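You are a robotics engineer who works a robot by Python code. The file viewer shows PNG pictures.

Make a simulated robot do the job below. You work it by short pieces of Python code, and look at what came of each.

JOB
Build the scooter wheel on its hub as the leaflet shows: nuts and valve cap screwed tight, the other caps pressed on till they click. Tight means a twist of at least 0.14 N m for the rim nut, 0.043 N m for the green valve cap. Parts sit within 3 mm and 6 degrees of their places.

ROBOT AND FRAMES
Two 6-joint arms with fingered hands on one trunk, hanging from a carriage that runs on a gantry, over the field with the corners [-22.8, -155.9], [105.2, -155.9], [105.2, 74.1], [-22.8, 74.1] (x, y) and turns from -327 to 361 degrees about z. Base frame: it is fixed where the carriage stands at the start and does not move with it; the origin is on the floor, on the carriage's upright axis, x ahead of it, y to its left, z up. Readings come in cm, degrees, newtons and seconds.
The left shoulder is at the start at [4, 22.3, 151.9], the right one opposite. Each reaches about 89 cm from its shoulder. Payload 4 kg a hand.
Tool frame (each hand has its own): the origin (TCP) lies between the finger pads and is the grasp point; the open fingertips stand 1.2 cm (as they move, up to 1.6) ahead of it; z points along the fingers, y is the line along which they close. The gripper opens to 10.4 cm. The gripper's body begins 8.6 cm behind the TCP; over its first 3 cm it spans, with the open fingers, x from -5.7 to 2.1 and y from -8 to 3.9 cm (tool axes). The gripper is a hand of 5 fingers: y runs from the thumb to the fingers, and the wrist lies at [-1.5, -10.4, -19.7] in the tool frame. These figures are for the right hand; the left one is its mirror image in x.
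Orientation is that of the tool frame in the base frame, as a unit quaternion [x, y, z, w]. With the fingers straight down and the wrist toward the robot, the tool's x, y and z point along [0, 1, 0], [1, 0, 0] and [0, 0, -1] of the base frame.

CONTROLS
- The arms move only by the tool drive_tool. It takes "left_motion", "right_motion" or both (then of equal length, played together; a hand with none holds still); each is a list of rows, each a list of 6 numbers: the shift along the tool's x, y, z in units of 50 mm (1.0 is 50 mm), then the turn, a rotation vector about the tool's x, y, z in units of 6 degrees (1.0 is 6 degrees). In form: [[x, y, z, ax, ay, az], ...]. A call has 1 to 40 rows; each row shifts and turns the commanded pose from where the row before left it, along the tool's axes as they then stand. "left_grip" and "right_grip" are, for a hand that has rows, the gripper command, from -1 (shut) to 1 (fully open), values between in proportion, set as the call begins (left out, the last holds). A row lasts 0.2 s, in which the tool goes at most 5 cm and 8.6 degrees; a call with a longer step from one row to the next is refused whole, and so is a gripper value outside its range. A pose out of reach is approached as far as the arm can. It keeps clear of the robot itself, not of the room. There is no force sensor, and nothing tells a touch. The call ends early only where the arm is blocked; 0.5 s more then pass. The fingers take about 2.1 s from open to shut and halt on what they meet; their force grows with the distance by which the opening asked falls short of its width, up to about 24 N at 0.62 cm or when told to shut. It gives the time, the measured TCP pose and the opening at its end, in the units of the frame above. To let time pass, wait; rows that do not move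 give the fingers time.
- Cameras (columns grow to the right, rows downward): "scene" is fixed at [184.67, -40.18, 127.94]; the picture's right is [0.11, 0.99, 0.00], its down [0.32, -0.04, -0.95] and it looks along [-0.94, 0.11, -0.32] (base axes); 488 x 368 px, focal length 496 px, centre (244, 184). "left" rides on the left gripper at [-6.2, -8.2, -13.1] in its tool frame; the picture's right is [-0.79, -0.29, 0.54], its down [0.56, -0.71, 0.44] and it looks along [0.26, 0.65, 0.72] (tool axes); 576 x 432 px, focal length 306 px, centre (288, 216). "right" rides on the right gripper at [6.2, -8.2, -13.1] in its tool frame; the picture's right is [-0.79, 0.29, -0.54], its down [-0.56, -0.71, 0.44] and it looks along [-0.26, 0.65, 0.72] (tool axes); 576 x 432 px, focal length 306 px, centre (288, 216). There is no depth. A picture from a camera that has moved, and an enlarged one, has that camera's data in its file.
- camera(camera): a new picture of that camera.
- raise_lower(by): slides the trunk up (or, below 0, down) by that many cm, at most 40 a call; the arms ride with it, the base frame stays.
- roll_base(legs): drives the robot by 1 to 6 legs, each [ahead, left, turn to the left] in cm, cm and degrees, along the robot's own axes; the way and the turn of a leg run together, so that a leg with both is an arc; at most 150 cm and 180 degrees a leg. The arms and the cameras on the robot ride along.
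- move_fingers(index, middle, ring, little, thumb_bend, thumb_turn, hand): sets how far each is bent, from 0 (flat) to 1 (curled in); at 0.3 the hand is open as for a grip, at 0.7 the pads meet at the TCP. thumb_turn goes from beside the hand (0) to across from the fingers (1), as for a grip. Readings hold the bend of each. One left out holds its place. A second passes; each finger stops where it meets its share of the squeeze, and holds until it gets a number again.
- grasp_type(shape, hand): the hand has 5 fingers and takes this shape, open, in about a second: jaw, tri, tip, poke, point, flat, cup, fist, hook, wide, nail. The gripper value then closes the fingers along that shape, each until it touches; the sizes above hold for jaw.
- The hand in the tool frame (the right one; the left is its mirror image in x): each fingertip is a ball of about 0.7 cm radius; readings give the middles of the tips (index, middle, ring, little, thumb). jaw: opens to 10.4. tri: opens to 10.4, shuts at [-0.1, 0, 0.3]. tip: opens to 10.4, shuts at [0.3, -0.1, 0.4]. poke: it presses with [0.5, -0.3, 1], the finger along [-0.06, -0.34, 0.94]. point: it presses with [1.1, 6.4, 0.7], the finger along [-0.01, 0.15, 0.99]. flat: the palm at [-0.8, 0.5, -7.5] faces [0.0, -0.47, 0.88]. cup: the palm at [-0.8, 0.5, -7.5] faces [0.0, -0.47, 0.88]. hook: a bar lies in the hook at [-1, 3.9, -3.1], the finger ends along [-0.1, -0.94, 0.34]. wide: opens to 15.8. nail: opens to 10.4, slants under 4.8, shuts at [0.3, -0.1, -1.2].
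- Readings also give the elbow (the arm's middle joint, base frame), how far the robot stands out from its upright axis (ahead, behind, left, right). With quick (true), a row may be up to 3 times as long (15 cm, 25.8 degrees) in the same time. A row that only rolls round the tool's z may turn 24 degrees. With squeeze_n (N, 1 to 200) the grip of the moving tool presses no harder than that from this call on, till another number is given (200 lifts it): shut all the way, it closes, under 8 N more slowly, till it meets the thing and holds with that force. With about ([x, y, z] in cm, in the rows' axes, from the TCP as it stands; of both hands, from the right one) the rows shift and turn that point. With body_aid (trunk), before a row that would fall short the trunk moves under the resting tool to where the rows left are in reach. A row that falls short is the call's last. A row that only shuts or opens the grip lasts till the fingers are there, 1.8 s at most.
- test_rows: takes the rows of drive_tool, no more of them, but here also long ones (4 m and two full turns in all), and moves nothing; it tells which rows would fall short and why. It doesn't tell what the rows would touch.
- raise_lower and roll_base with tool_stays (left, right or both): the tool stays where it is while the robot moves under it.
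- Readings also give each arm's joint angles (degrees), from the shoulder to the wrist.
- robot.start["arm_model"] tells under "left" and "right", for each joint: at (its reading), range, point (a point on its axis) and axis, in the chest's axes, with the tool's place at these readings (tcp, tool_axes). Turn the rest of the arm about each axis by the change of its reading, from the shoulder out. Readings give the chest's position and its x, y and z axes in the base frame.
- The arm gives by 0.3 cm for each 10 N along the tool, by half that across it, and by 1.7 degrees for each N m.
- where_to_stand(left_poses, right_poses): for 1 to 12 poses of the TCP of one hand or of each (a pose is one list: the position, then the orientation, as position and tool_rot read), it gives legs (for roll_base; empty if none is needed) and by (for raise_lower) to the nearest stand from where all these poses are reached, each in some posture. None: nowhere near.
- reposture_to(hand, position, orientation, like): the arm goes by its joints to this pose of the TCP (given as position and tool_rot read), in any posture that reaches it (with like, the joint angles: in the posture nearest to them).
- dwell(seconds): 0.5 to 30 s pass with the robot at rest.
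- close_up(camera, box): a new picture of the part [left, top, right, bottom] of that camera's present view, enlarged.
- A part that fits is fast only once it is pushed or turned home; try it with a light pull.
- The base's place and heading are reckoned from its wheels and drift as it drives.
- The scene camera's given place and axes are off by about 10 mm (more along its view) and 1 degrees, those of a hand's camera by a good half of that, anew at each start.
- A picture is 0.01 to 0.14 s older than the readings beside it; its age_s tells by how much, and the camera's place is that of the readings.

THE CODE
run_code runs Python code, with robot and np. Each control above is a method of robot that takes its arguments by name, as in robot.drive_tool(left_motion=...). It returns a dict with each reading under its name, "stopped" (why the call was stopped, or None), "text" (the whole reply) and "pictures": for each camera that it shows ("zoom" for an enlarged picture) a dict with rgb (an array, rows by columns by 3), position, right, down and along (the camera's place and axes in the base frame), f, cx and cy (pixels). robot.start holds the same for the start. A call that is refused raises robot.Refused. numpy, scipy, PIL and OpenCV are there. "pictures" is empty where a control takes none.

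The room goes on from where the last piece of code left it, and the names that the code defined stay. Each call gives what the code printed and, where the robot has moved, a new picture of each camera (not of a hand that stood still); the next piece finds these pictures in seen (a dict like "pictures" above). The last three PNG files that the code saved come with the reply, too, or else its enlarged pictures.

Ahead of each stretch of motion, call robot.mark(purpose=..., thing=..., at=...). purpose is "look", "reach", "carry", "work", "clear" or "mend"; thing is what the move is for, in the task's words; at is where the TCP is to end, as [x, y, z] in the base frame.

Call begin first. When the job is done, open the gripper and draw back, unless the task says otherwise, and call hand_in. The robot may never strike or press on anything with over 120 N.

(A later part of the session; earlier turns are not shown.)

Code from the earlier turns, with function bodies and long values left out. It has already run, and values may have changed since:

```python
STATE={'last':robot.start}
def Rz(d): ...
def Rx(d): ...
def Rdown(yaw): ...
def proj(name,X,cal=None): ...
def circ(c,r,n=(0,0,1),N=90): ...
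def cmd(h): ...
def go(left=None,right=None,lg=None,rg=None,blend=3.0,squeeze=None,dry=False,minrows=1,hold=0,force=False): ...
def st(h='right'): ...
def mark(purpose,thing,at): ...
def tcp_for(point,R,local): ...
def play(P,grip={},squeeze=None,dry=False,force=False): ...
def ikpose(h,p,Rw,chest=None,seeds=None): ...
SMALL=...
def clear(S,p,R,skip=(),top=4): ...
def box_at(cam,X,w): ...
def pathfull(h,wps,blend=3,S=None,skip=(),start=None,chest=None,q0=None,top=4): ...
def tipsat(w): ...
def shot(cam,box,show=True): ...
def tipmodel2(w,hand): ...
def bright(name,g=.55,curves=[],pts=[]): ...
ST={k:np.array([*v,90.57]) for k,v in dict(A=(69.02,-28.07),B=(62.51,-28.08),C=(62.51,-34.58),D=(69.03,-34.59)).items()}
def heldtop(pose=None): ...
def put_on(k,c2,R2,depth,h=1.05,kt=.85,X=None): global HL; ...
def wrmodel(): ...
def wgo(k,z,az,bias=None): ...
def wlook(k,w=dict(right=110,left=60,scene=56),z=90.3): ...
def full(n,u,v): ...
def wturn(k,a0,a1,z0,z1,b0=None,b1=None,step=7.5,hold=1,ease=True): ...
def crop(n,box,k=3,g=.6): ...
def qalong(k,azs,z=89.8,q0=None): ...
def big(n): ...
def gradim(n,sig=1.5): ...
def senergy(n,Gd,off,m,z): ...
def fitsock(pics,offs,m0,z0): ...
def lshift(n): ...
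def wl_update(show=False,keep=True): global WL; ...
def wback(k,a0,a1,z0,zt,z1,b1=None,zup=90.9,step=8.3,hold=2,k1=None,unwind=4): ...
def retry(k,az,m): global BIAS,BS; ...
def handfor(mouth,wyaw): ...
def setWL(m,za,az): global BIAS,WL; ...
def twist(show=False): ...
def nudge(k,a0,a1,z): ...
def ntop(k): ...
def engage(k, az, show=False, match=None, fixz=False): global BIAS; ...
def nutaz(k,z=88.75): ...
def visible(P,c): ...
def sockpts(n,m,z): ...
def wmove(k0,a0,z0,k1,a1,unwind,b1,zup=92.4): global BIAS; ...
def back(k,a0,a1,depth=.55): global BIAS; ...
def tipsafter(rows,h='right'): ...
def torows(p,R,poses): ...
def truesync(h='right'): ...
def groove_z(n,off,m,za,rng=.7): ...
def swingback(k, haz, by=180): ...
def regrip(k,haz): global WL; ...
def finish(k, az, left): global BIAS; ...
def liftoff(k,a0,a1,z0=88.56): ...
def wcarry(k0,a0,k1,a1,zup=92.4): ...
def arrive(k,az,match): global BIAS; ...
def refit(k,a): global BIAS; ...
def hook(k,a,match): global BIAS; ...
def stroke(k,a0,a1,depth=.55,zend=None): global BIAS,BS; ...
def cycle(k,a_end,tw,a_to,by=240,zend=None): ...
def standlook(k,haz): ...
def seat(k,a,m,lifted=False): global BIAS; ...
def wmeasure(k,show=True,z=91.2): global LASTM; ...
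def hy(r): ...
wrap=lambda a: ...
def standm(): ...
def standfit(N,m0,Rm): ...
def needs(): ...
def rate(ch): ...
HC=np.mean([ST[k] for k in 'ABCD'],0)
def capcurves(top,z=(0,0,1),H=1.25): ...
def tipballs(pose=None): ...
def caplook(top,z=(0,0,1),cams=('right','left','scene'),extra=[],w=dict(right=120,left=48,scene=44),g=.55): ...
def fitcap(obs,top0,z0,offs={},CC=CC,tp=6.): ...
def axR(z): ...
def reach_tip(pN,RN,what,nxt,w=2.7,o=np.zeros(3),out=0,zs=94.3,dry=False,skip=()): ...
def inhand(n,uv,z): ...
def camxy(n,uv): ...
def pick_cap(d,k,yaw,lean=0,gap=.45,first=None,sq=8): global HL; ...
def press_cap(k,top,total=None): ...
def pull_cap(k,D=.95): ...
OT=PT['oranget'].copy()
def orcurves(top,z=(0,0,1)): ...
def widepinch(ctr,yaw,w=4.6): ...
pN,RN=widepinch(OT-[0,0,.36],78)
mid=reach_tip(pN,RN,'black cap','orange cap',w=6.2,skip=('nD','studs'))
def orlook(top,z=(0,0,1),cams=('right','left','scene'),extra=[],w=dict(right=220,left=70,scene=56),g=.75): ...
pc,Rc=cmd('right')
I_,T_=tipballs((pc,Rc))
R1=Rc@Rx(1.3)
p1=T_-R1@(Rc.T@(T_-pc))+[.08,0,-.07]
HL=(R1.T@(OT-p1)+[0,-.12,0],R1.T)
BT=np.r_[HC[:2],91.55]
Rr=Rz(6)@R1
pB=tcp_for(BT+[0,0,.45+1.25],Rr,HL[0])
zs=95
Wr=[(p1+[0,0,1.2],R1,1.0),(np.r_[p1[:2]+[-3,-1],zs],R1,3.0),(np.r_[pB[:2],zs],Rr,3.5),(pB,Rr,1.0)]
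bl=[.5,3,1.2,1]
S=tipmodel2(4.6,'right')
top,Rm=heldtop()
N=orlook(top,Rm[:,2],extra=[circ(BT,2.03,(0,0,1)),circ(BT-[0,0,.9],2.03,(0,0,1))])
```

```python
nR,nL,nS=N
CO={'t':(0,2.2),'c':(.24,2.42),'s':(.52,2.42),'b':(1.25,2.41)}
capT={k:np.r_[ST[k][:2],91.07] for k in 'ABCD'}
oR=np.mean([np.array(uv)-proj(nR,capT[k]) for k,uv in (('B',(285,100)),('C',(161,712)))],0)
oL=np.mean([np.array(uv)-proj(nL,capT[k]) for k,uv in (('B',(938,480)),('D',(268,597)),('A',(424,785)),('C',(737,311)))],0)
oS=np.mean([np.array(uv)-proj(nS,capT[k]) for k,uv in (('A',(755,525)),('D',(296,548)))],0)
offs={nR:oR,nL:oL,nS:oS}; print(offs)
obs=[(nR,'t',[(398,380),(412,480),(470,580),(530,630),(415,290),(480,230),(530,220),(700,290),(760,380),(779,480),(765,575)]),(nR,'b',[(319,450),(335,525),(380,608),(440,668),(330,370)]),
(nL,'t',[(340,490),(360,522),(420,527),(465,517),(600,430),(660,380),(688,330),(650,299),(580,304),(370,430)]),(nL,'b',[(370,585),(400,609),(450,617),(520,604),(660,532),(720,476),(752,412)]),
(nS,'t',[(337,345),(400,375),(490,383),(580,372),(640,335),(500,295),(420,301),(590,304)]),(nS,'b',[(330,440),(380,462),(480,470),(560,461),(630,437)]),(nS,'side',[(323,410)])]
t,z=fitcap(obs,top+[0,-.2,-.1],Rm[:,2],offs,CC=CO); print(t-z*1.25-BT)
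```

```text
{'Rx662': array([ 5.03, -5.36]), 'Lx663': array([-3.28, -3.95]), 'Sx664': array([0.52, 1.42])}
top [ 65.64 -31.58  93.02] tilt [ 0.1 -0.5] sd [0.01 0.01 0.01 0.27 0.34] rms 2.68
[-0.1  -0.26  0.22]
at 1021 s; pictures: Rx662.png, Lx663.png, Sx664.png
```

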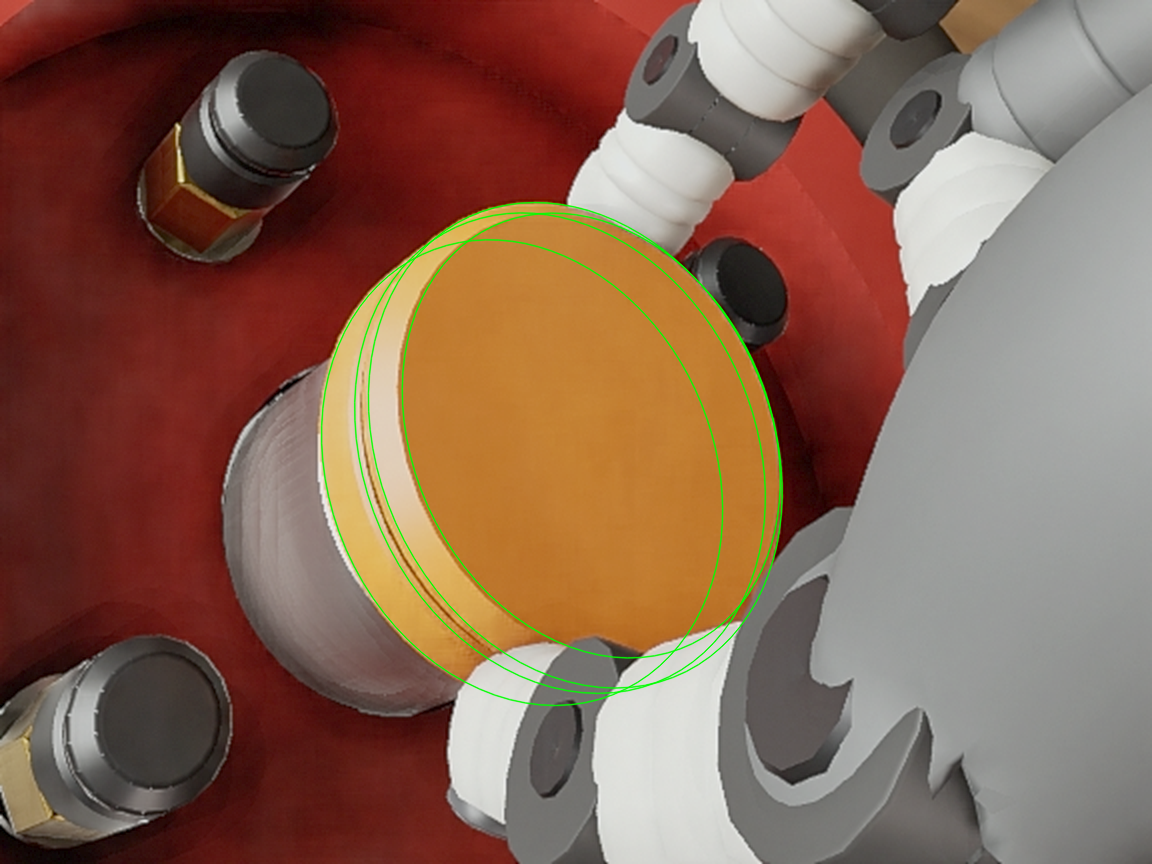

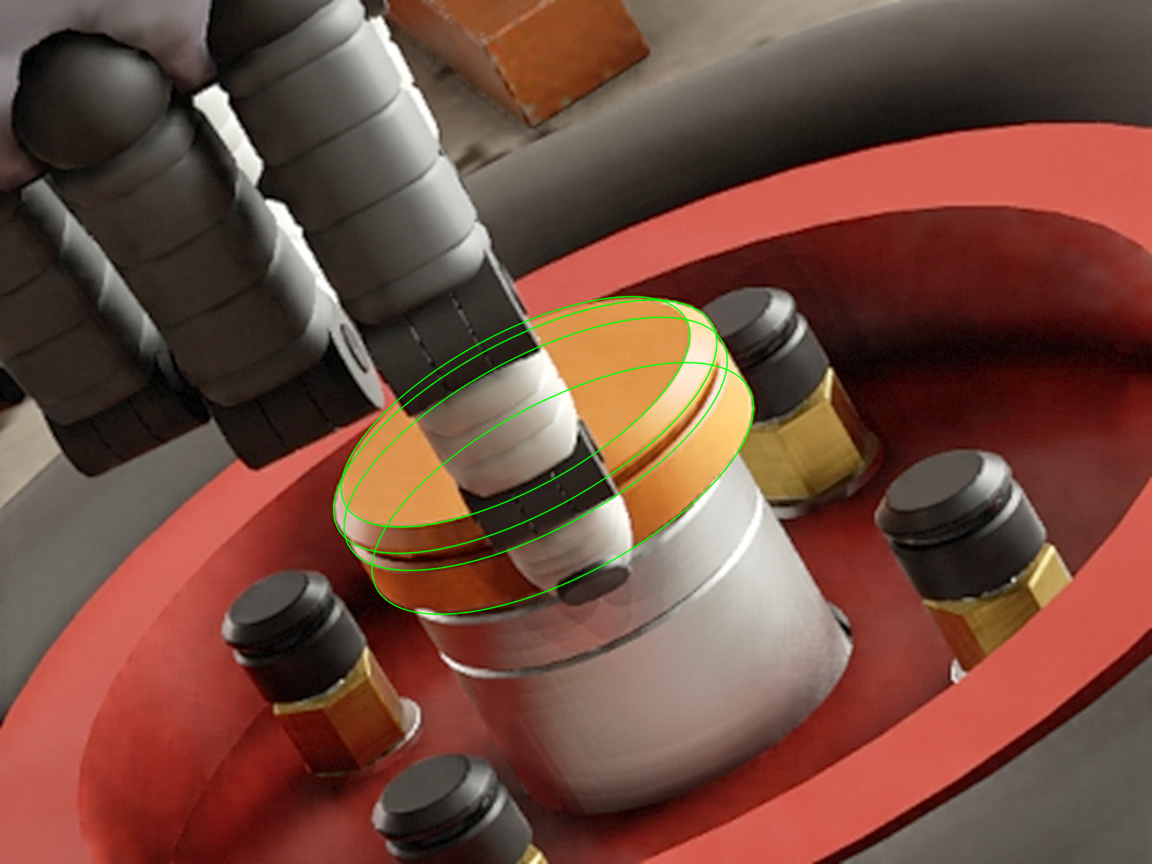

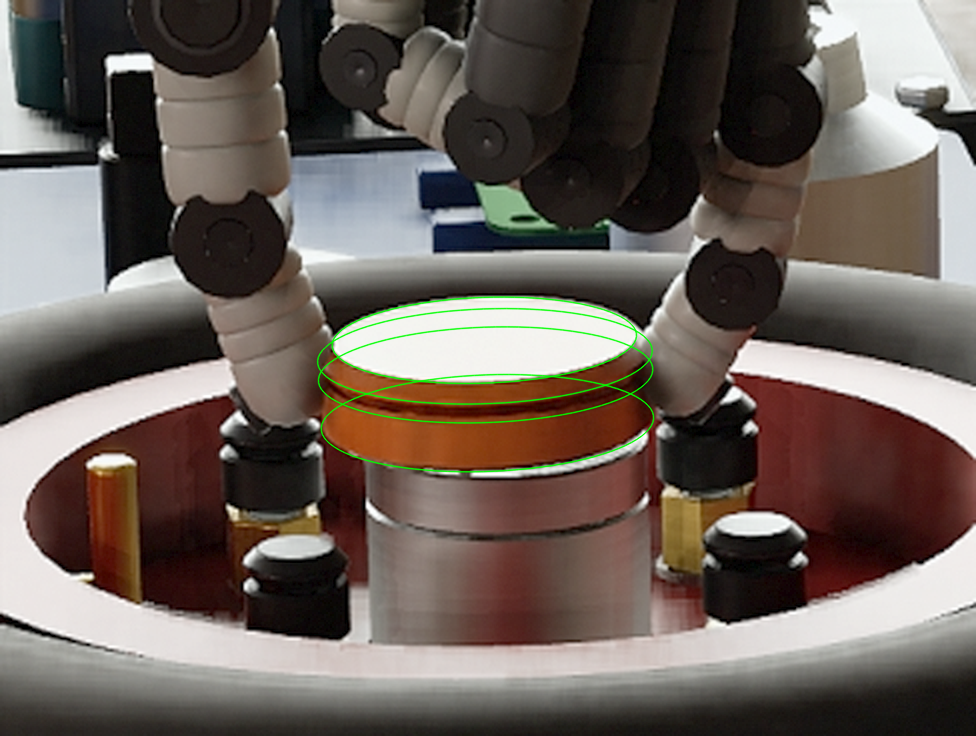

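```python
top,Rm=put_on(None,t+[.01,.015,0],axR(z),.35,h=1.25,kt=.5,X=BT)
print(top-BT); N=orlook(top,Rm[:,2],cams=('left','scene'),extra=[circ(BT-[0,0,.9],2.03,(0,0,1))])
```

```text
right t 1021.9 pos [ 66.31 -30.94  92.46] err [-0.07 -0.   -0.04] roterr [-0.08  0.24 -0.24] w 4.03 bend [0.57, 1.0, 1.0, 1.0, 0.53, 1.0] 
  tips [[0.75, 2.36, 0.37], [-1.0, -0.27, -5.9], [-2.66, -0.42, -6.62], [-4.31, -0.74, -6.98], [-0.03, -3.32, 0.32]] q [-32.6, 43.2, 0.0, 105.1, 79.0, -58.2, -83.2]
[ 0.   -0.01  0.9 ]
['Lx665', 'Sx666'] [[503.0, 412.0], [504.0, 325.0]]
at 1022 s; pictures: scene, right, Lx665.png, Sx666.png
```

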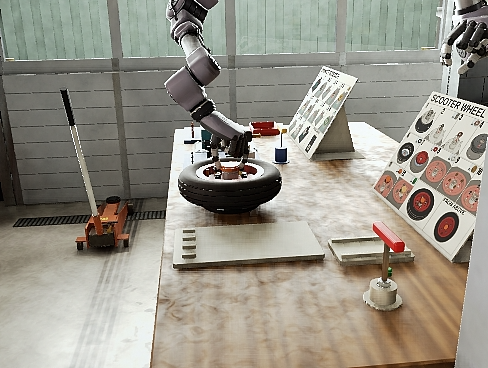

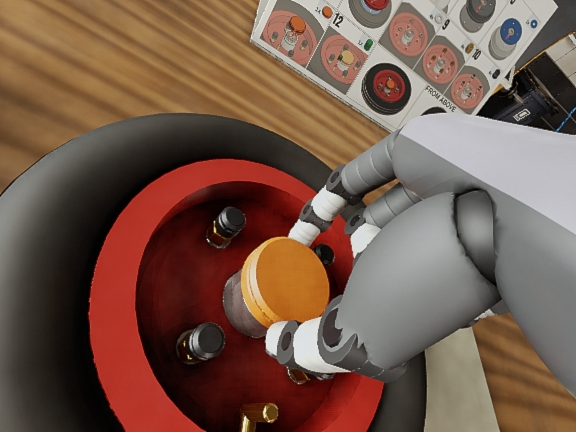

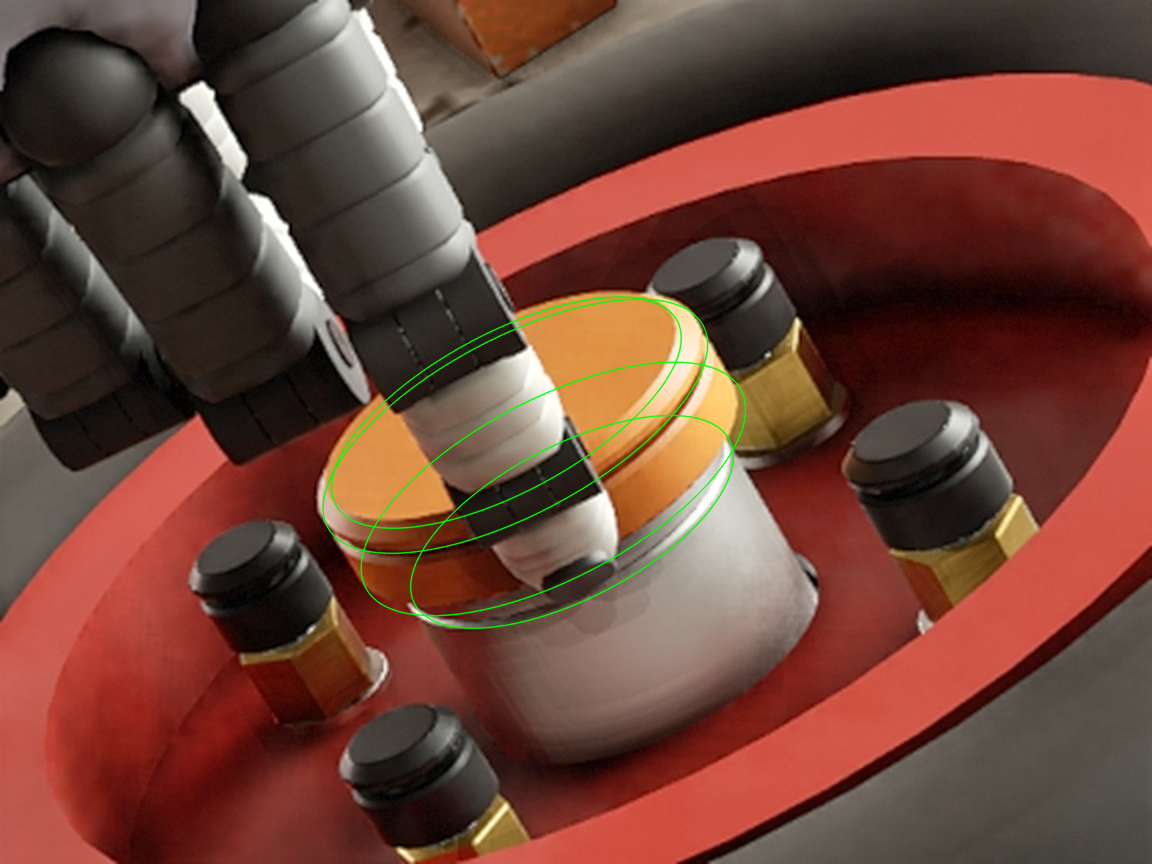

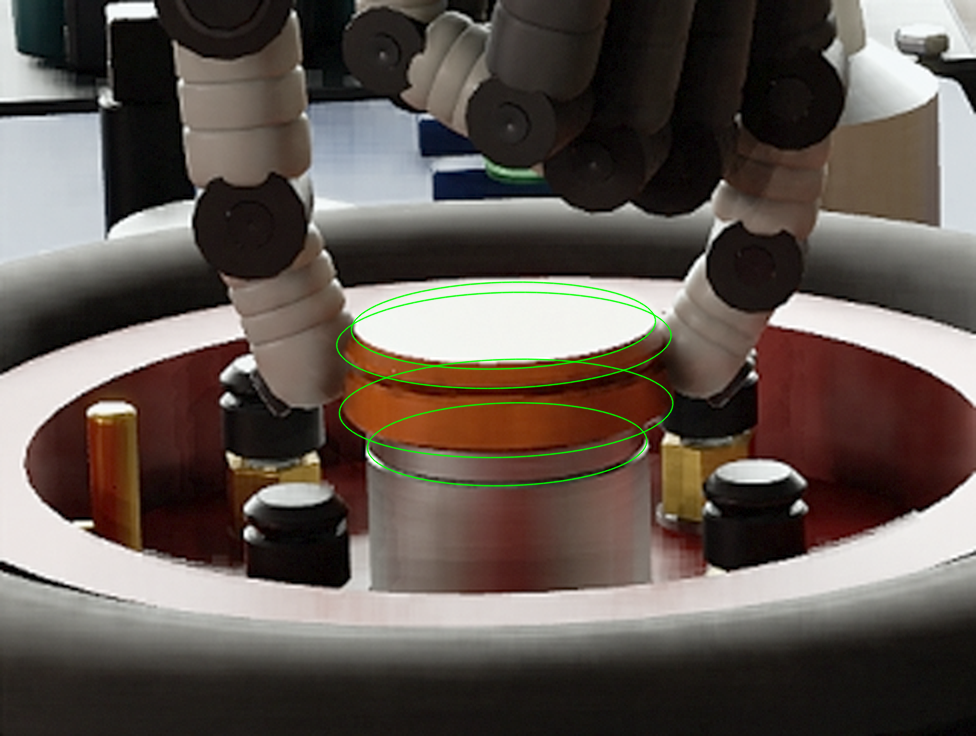

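```python
pc,Rc=cmd('right'); D=.93; mark('work','orange cap',pc+[0,0,-D])
play({'right':[(pc+[0,0,-D*f],Rc) for f in (.04,.17,.33,.5,.66,.8,.92,1,1)]},{'right':-1},squeeze=20); st('right')
OS=BT+[0,0,.5]; N=orlook(OS,cams=('left','scene'),extra=[circ(BT-[0,0,.9],2.03,(0,0,1))])
```

```text
right t 1023.7 pos [ 66.47 -30.95  91.81] err [ 0.09 -0.02  0.24] roterr [ 0.02  0.11 -0.11] w 3.7 bend [0.58, 1.0, 1.0, 1.0, 0.57, 1.0] 
  tips [[0.78, 2.21, 0.33], [-1.0, -0.27, -5.9], [-2.66, -0.42, -6.62], [-4.31, -0.74, -6.98], [-0.1, -3.26, 0.31]] q [-31.8, 41.9, 0.0, 104.0, 78.3, -59.1, -83.9]
['Lx667', 'Sx668'] [[501.0, 408.0], [487.0, 334.0]]
at 1024 s; pictures: scene, right, Lx667.png, Sx668.png
```

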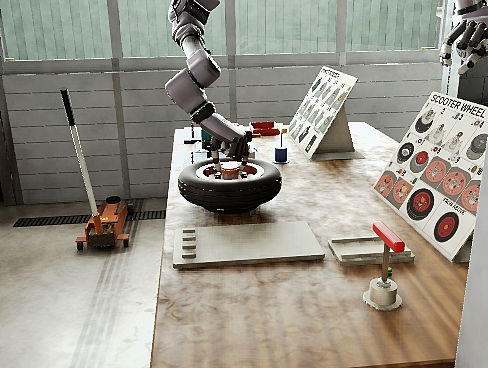

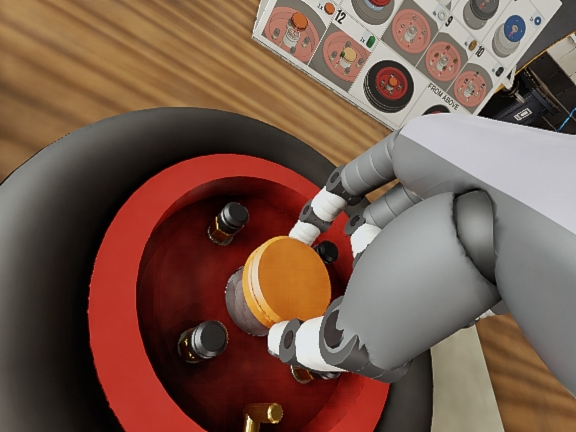

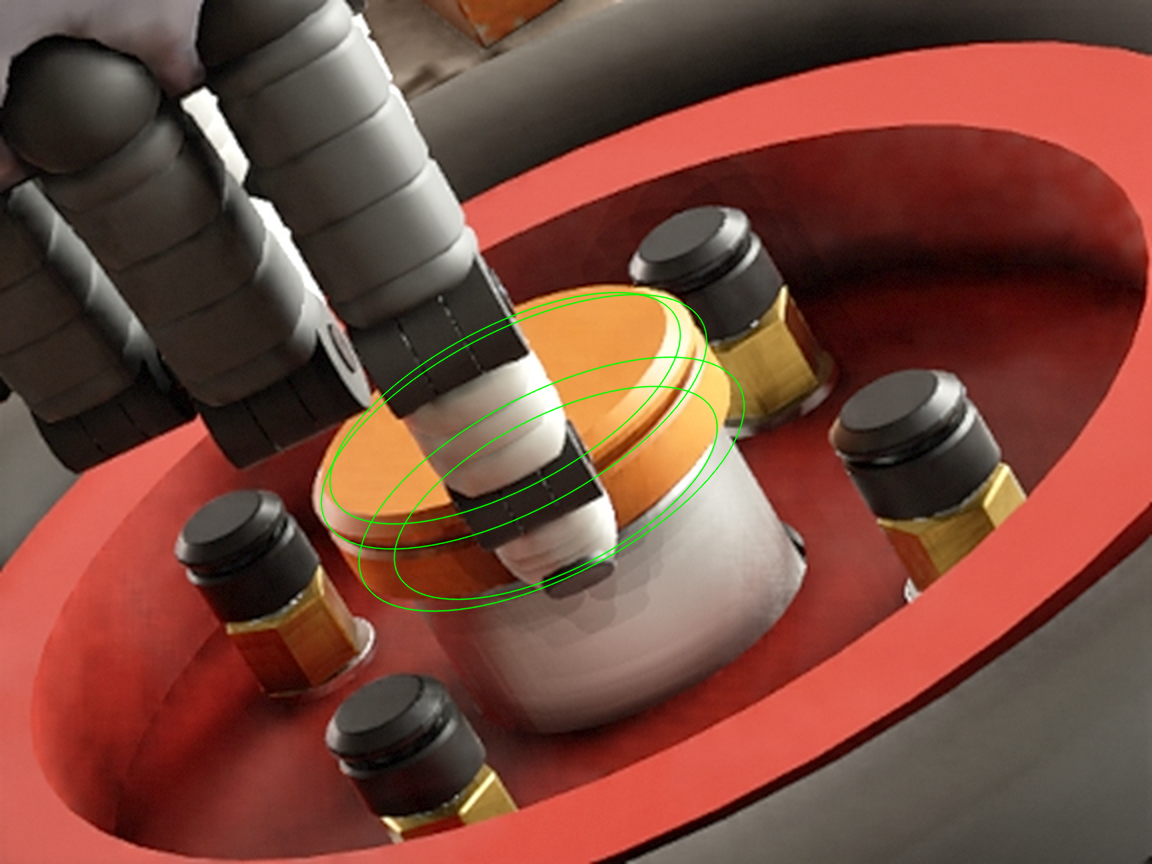

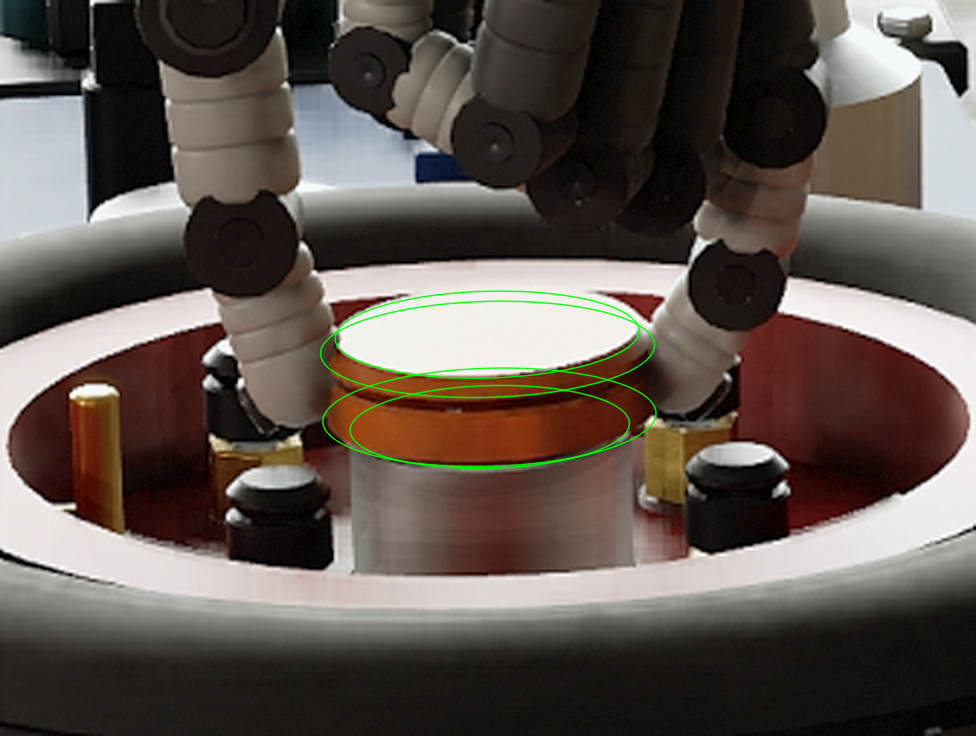

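```python
pc,Rc=cmd('right')
play({'right':[(pc+[0,0,d],Rc) for d in (.12,.25,.3,.34,.46,.6,.76,.9)]},{'right':-1},squeeze=2.5); st('right')
N=orlook(OS,cams=('left','scene'),extra=[circ(BT-[0,0,.9],2.03,(0,0,1))])
```

```text
right t 1025.7 pos [ 66.36 -31.01  92.49] err [-0.02 -0.07  0.02] roterr [ 0.04  0.23 -0.22] w 4.1 bend [0.57, 0.97, 0.99, 0.99, 0.53, 1.0] 
  tips [[0.73, 2.36, 0.43], [-1.04, -0.38, -5.34], [-2.68, -0.6, -6.05], [-4.2, -0.9, -6.62], [0.03, -3.47, 0.26]] q [-32.7, 43.2, 0.0, 105.2, 78.9, -58.2, -83.1]
['Lx669', 'Sx670'] [[502.0, 420.0], [487.0, 334.0]]
at 1026 s; pictures: scene, right, Lx669.png, Sx670.png
```

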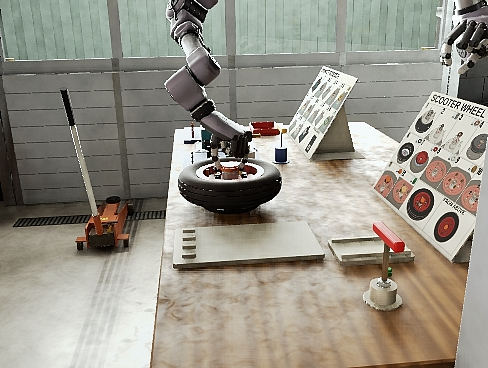

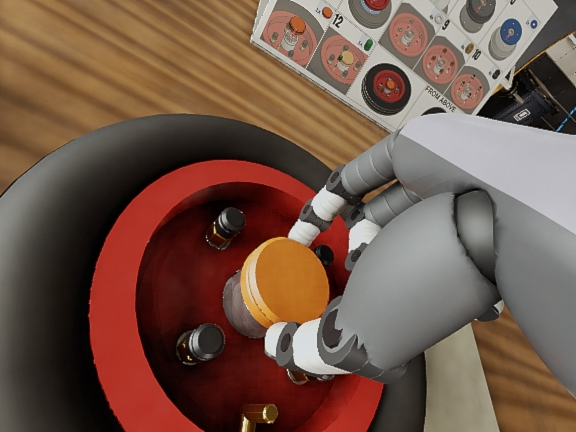

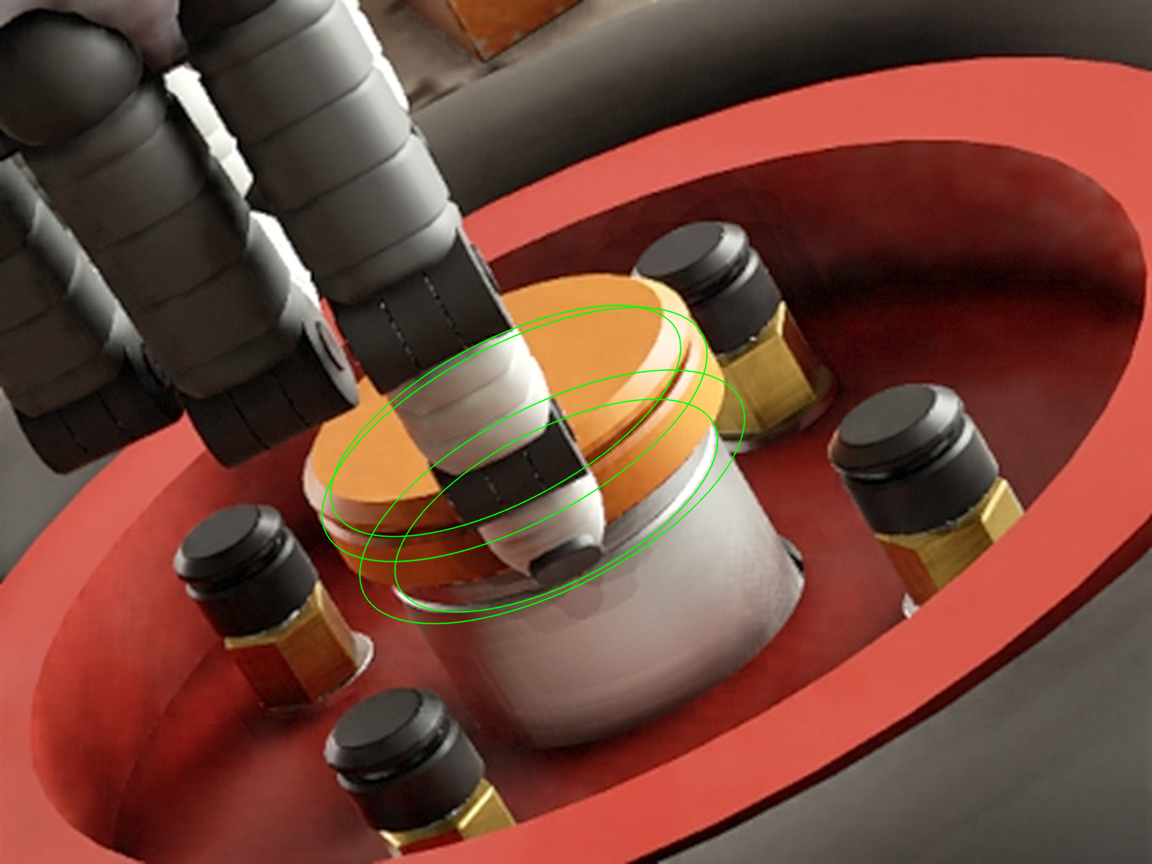

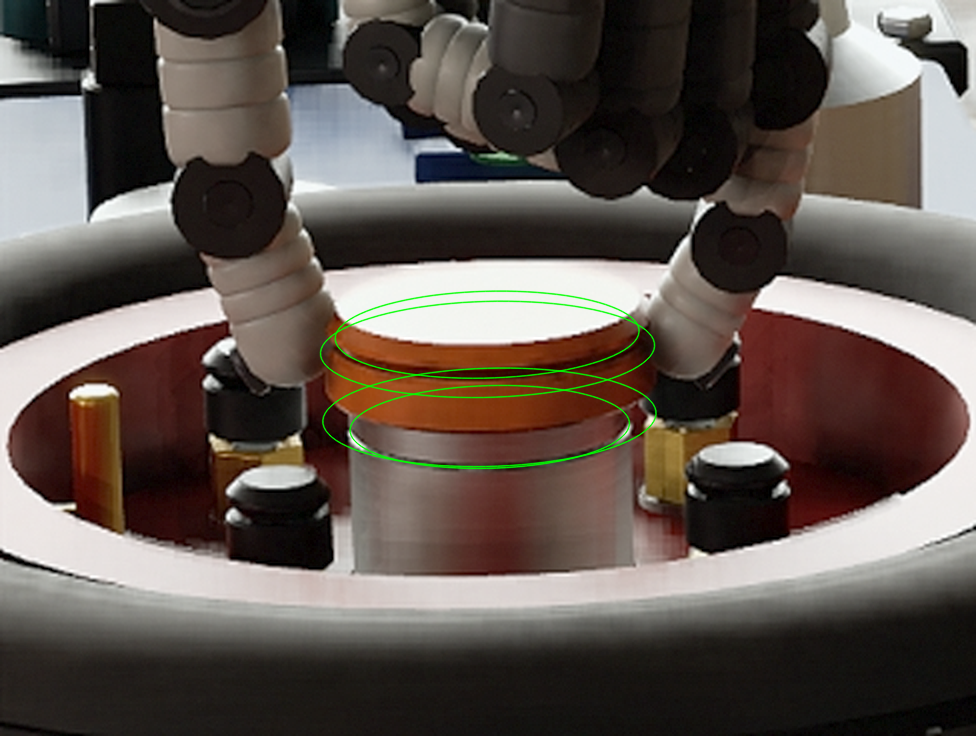

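```python
pc,Rc=cmd('right'); mark('work','orange cap',pc+[0,0,-1.2])
play({'right':[(pc+[0,0,d],Rc) for d in (.1,.25,.4,.5,.5)]},{'right':-1},squeeze=12); st('right')
top=BT+[0,0,.5+.48+.5]; N=orlook(top,extra=[circ(BT,2.03,(0,0,1)),circ(BT-[0,0,.9],2.03,(0,0,1))])
```

```text
right t 1026.9 pos [ 66.34 -30.94  93.04] err [-0.04 -0.    0.07] roterr [ 0.04  0.23 -0.22] w 3.86 bend [0.57, 1.0, 1.0, 1.0, 0.53, 1.0] 
  tips [[0.85, 2.32, 0.39], [-1.0, -0.28, -5.82], [-2.7, -0.5, -6.48], [-4.25, -0.66, -7.08], [-0.15, -3.28, 0.29]] q [-33.2, 44.1, 0.0, 106.2, 79.3, -57.7, -82.3]
['Rx671', 'Lx672', 'Sx673'] [[619.0, 410.0], [497.0, 410.0], [503.0, 339.0]]
at 1027 s; pictures: scene, right, Rx671.png, Lx672.png, Sx673.png
```

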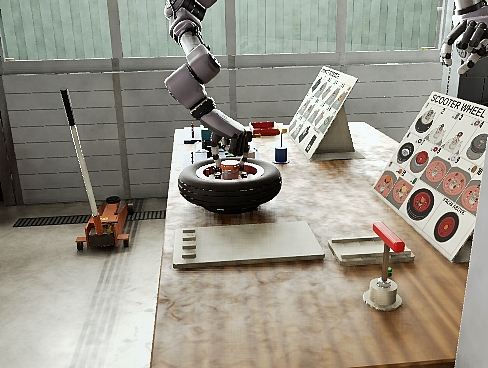

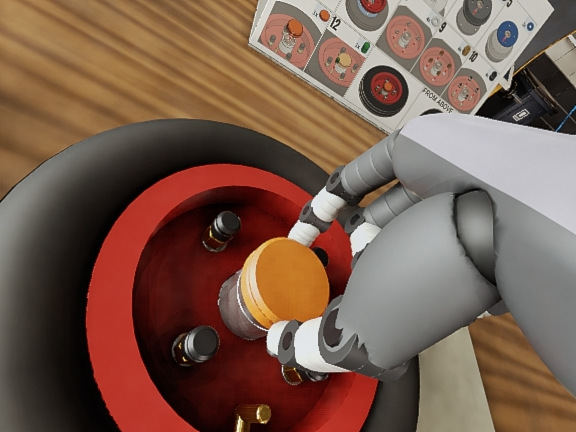

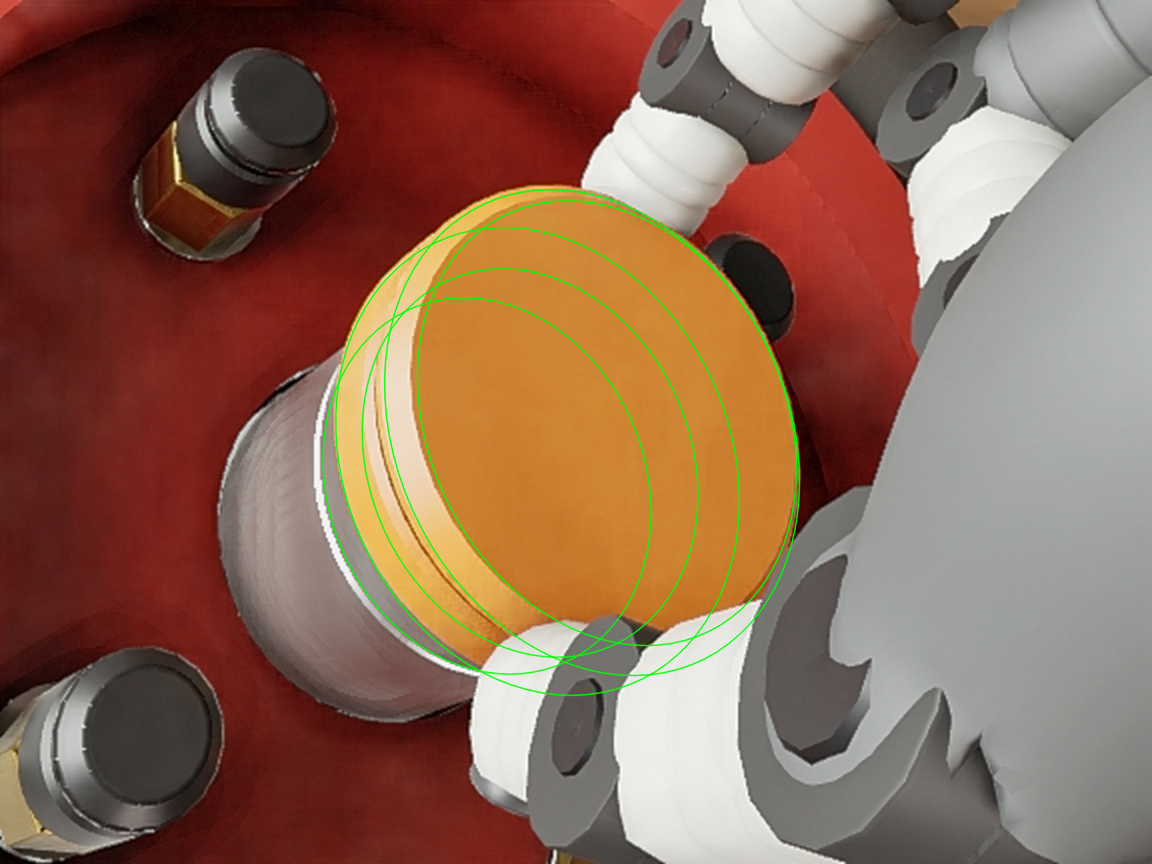

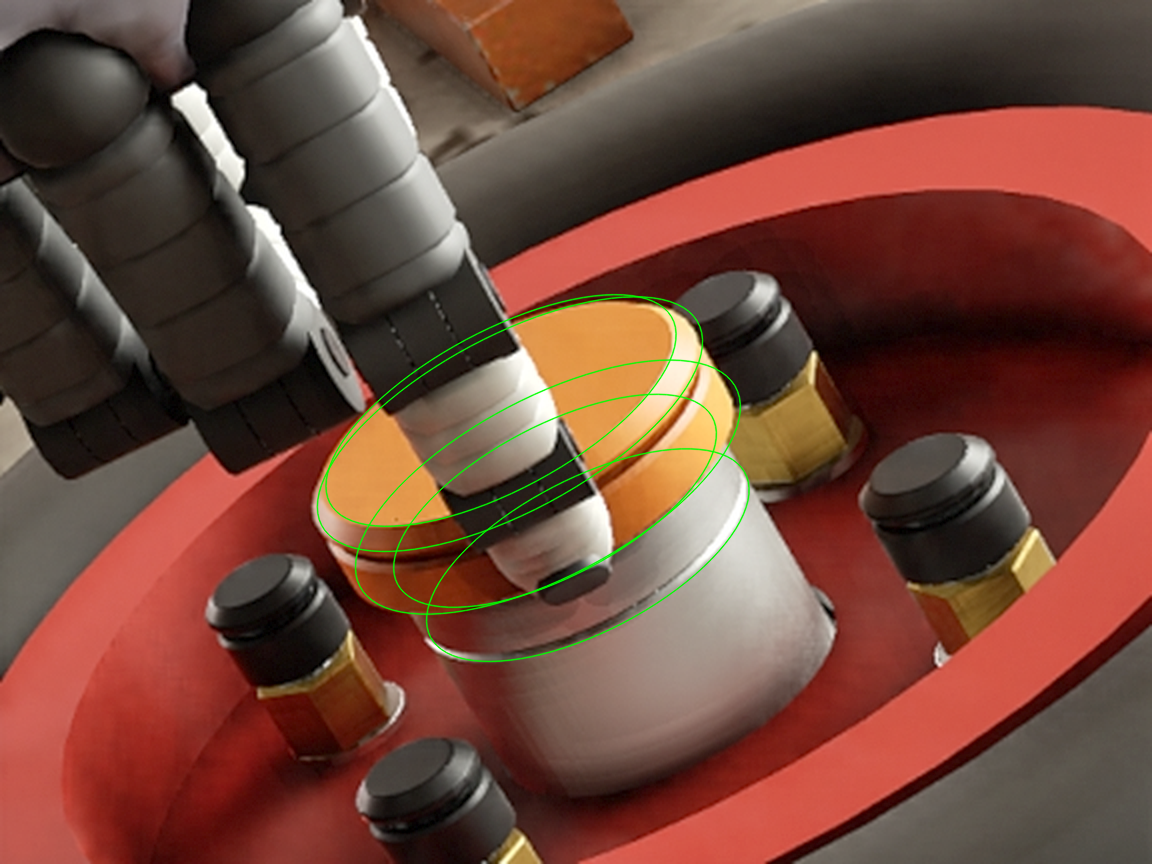

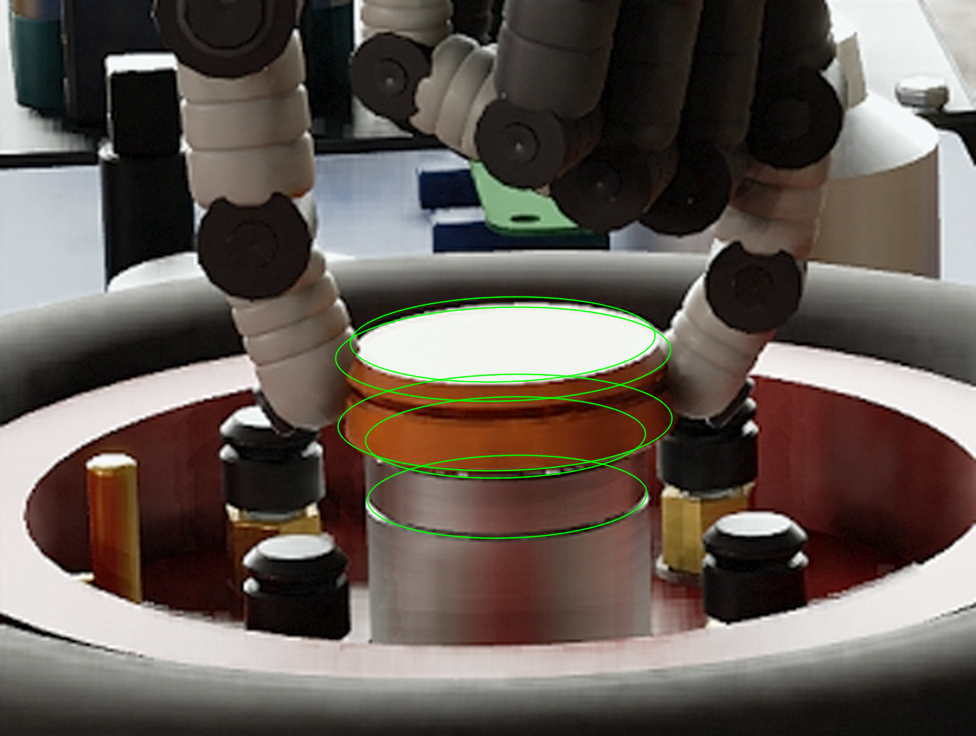

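```python
pc,Rc=cmd('right'); d0=np.array([0,-.05,0])
play({'right':[(pc+d0+[0,0,-d],Rc) for d in (.08,.28,.52,.76,.98,1.18,1.36,1.52,1.64,1.72,1.72)]},{'right':-1},squeeze=200); st('right')
N=orlook(OS,cams=('left','scene'),extra=[circ(BT-[0,0,.9],2.03,(0,0,1))])
```

```text
right t 1029.2 pos [ 66.4  -31.01  91.78] err [ 0.02 -0.03  0.53] roterr [ 0.05  0.34 -0.11] w 3.44 bend [0.58, 1.0, 1.0, 1.0, 0.57, 1.0] 
  tips [[0.85, 2.32, 0.39], [-1.05, -0.26, -5.86], [-2.7, -0.5, -6.48], [-4.28, -0.75, -7.12], [-0.19, -3.22, 0.3]] q [-31.4, 41.6, 0.0, 103.6, 78.1, -59.4, -84.1]
['Lx674', 'Sx675'] [[513.0, 428.0], [487.0, 334.0]]
at 1029 s; pictures: scene, right, Lx674.png, Sx675.png
```

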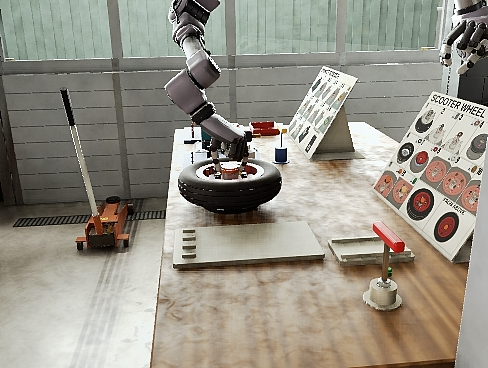

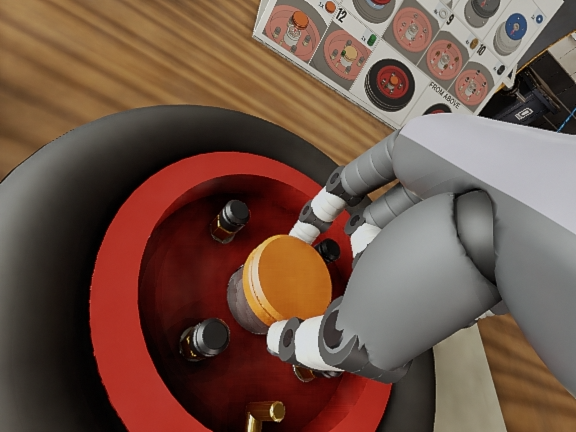

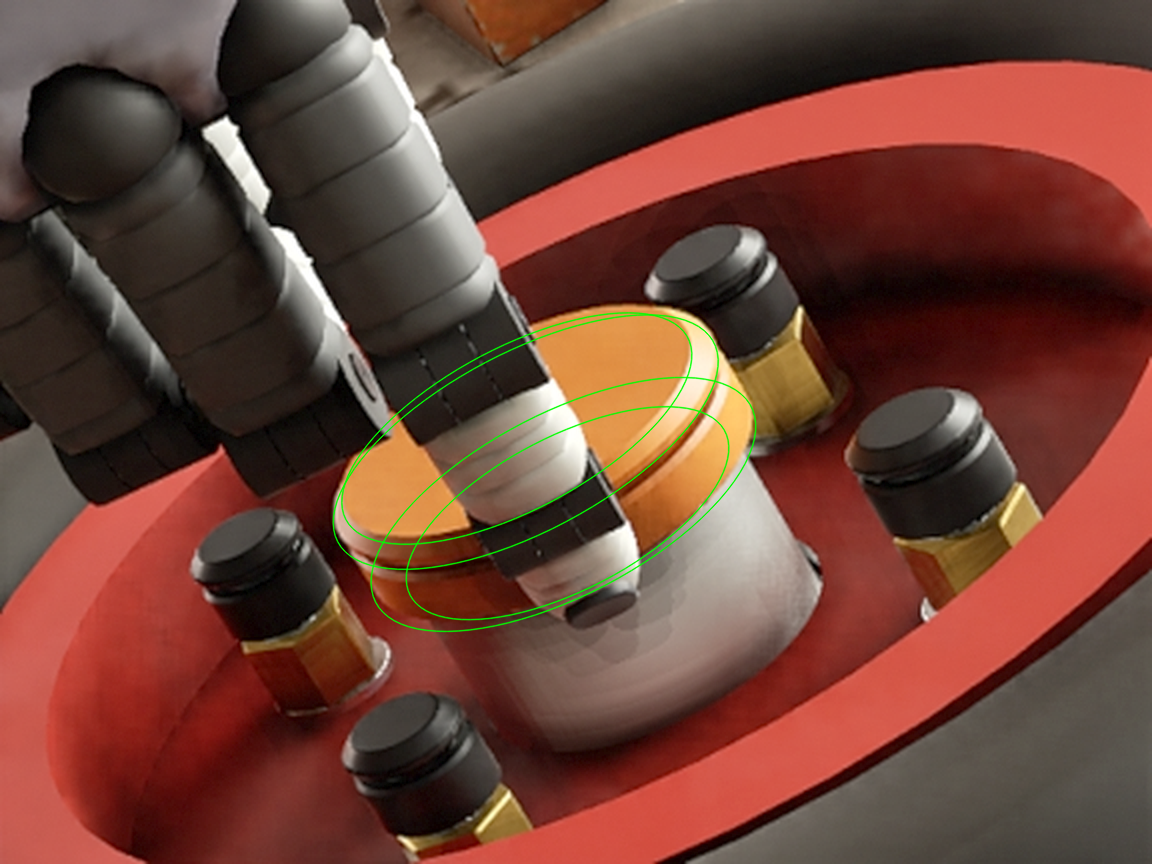

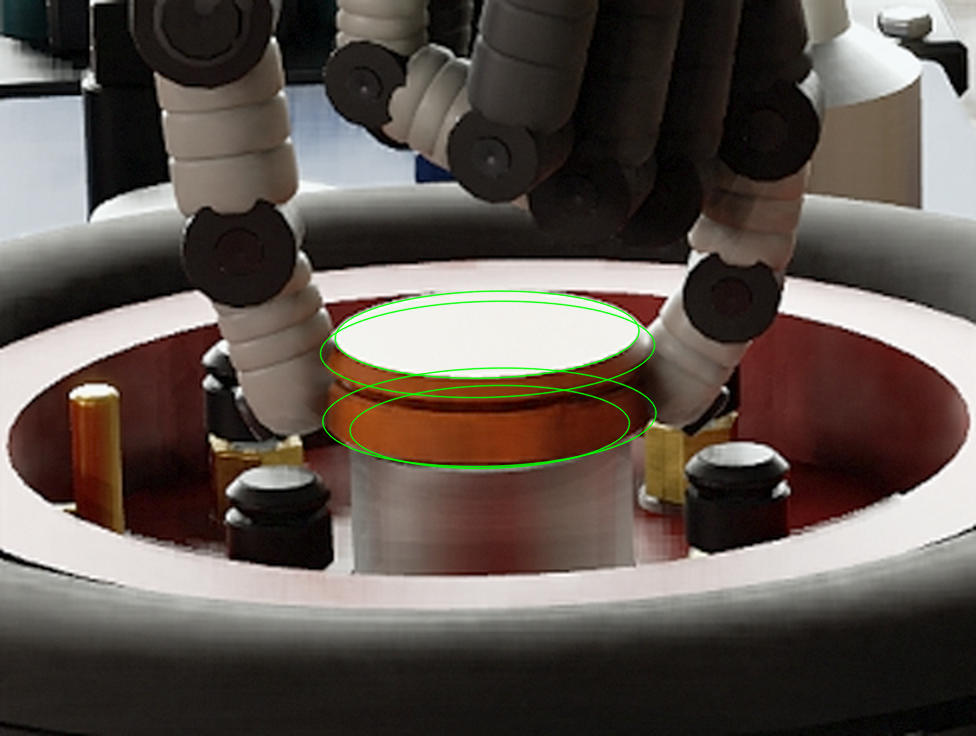

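```python
pc,Rc=cmd('right')
play({'right':[(pc+[0,0,d],Rc) for d in (.22,.45,.56,.62,.74,.9,1.08,1.25)]},{'right':-1},squeeze=2.5); st('right')
N=orlook(OS,cams=('left','scene'),extra=[circ(BT-[0,0,.9],2.03,(0,0,1))])
```

```text
right t 1031.3 pos [ 66.37 -30.87  92.28] err [-0.01  0.11 -0.22] roterr [0.14 0.1  0.  ] w 3.94 bend [0.56, 0.97, 0.99, 1.0, 0.52, 1.0] 
  tips [[0.76, 2.45, 0.58], [-1.0, -0.39, -5.3], [-2.64, -0.6, -6.09], [-4.23, -0.78, -6.67], [0.02, -3.36, 0.28]] q [-32.3, 43.0, 0.0, 104.7, 79.0, -58.5, -83.5]
['Lx676', 'Sx677'] [[496.0, 424.0], [487.0, 334.0]]
at 1031 s; pictures: scene, right, Lx676.png, Sx677.png
```

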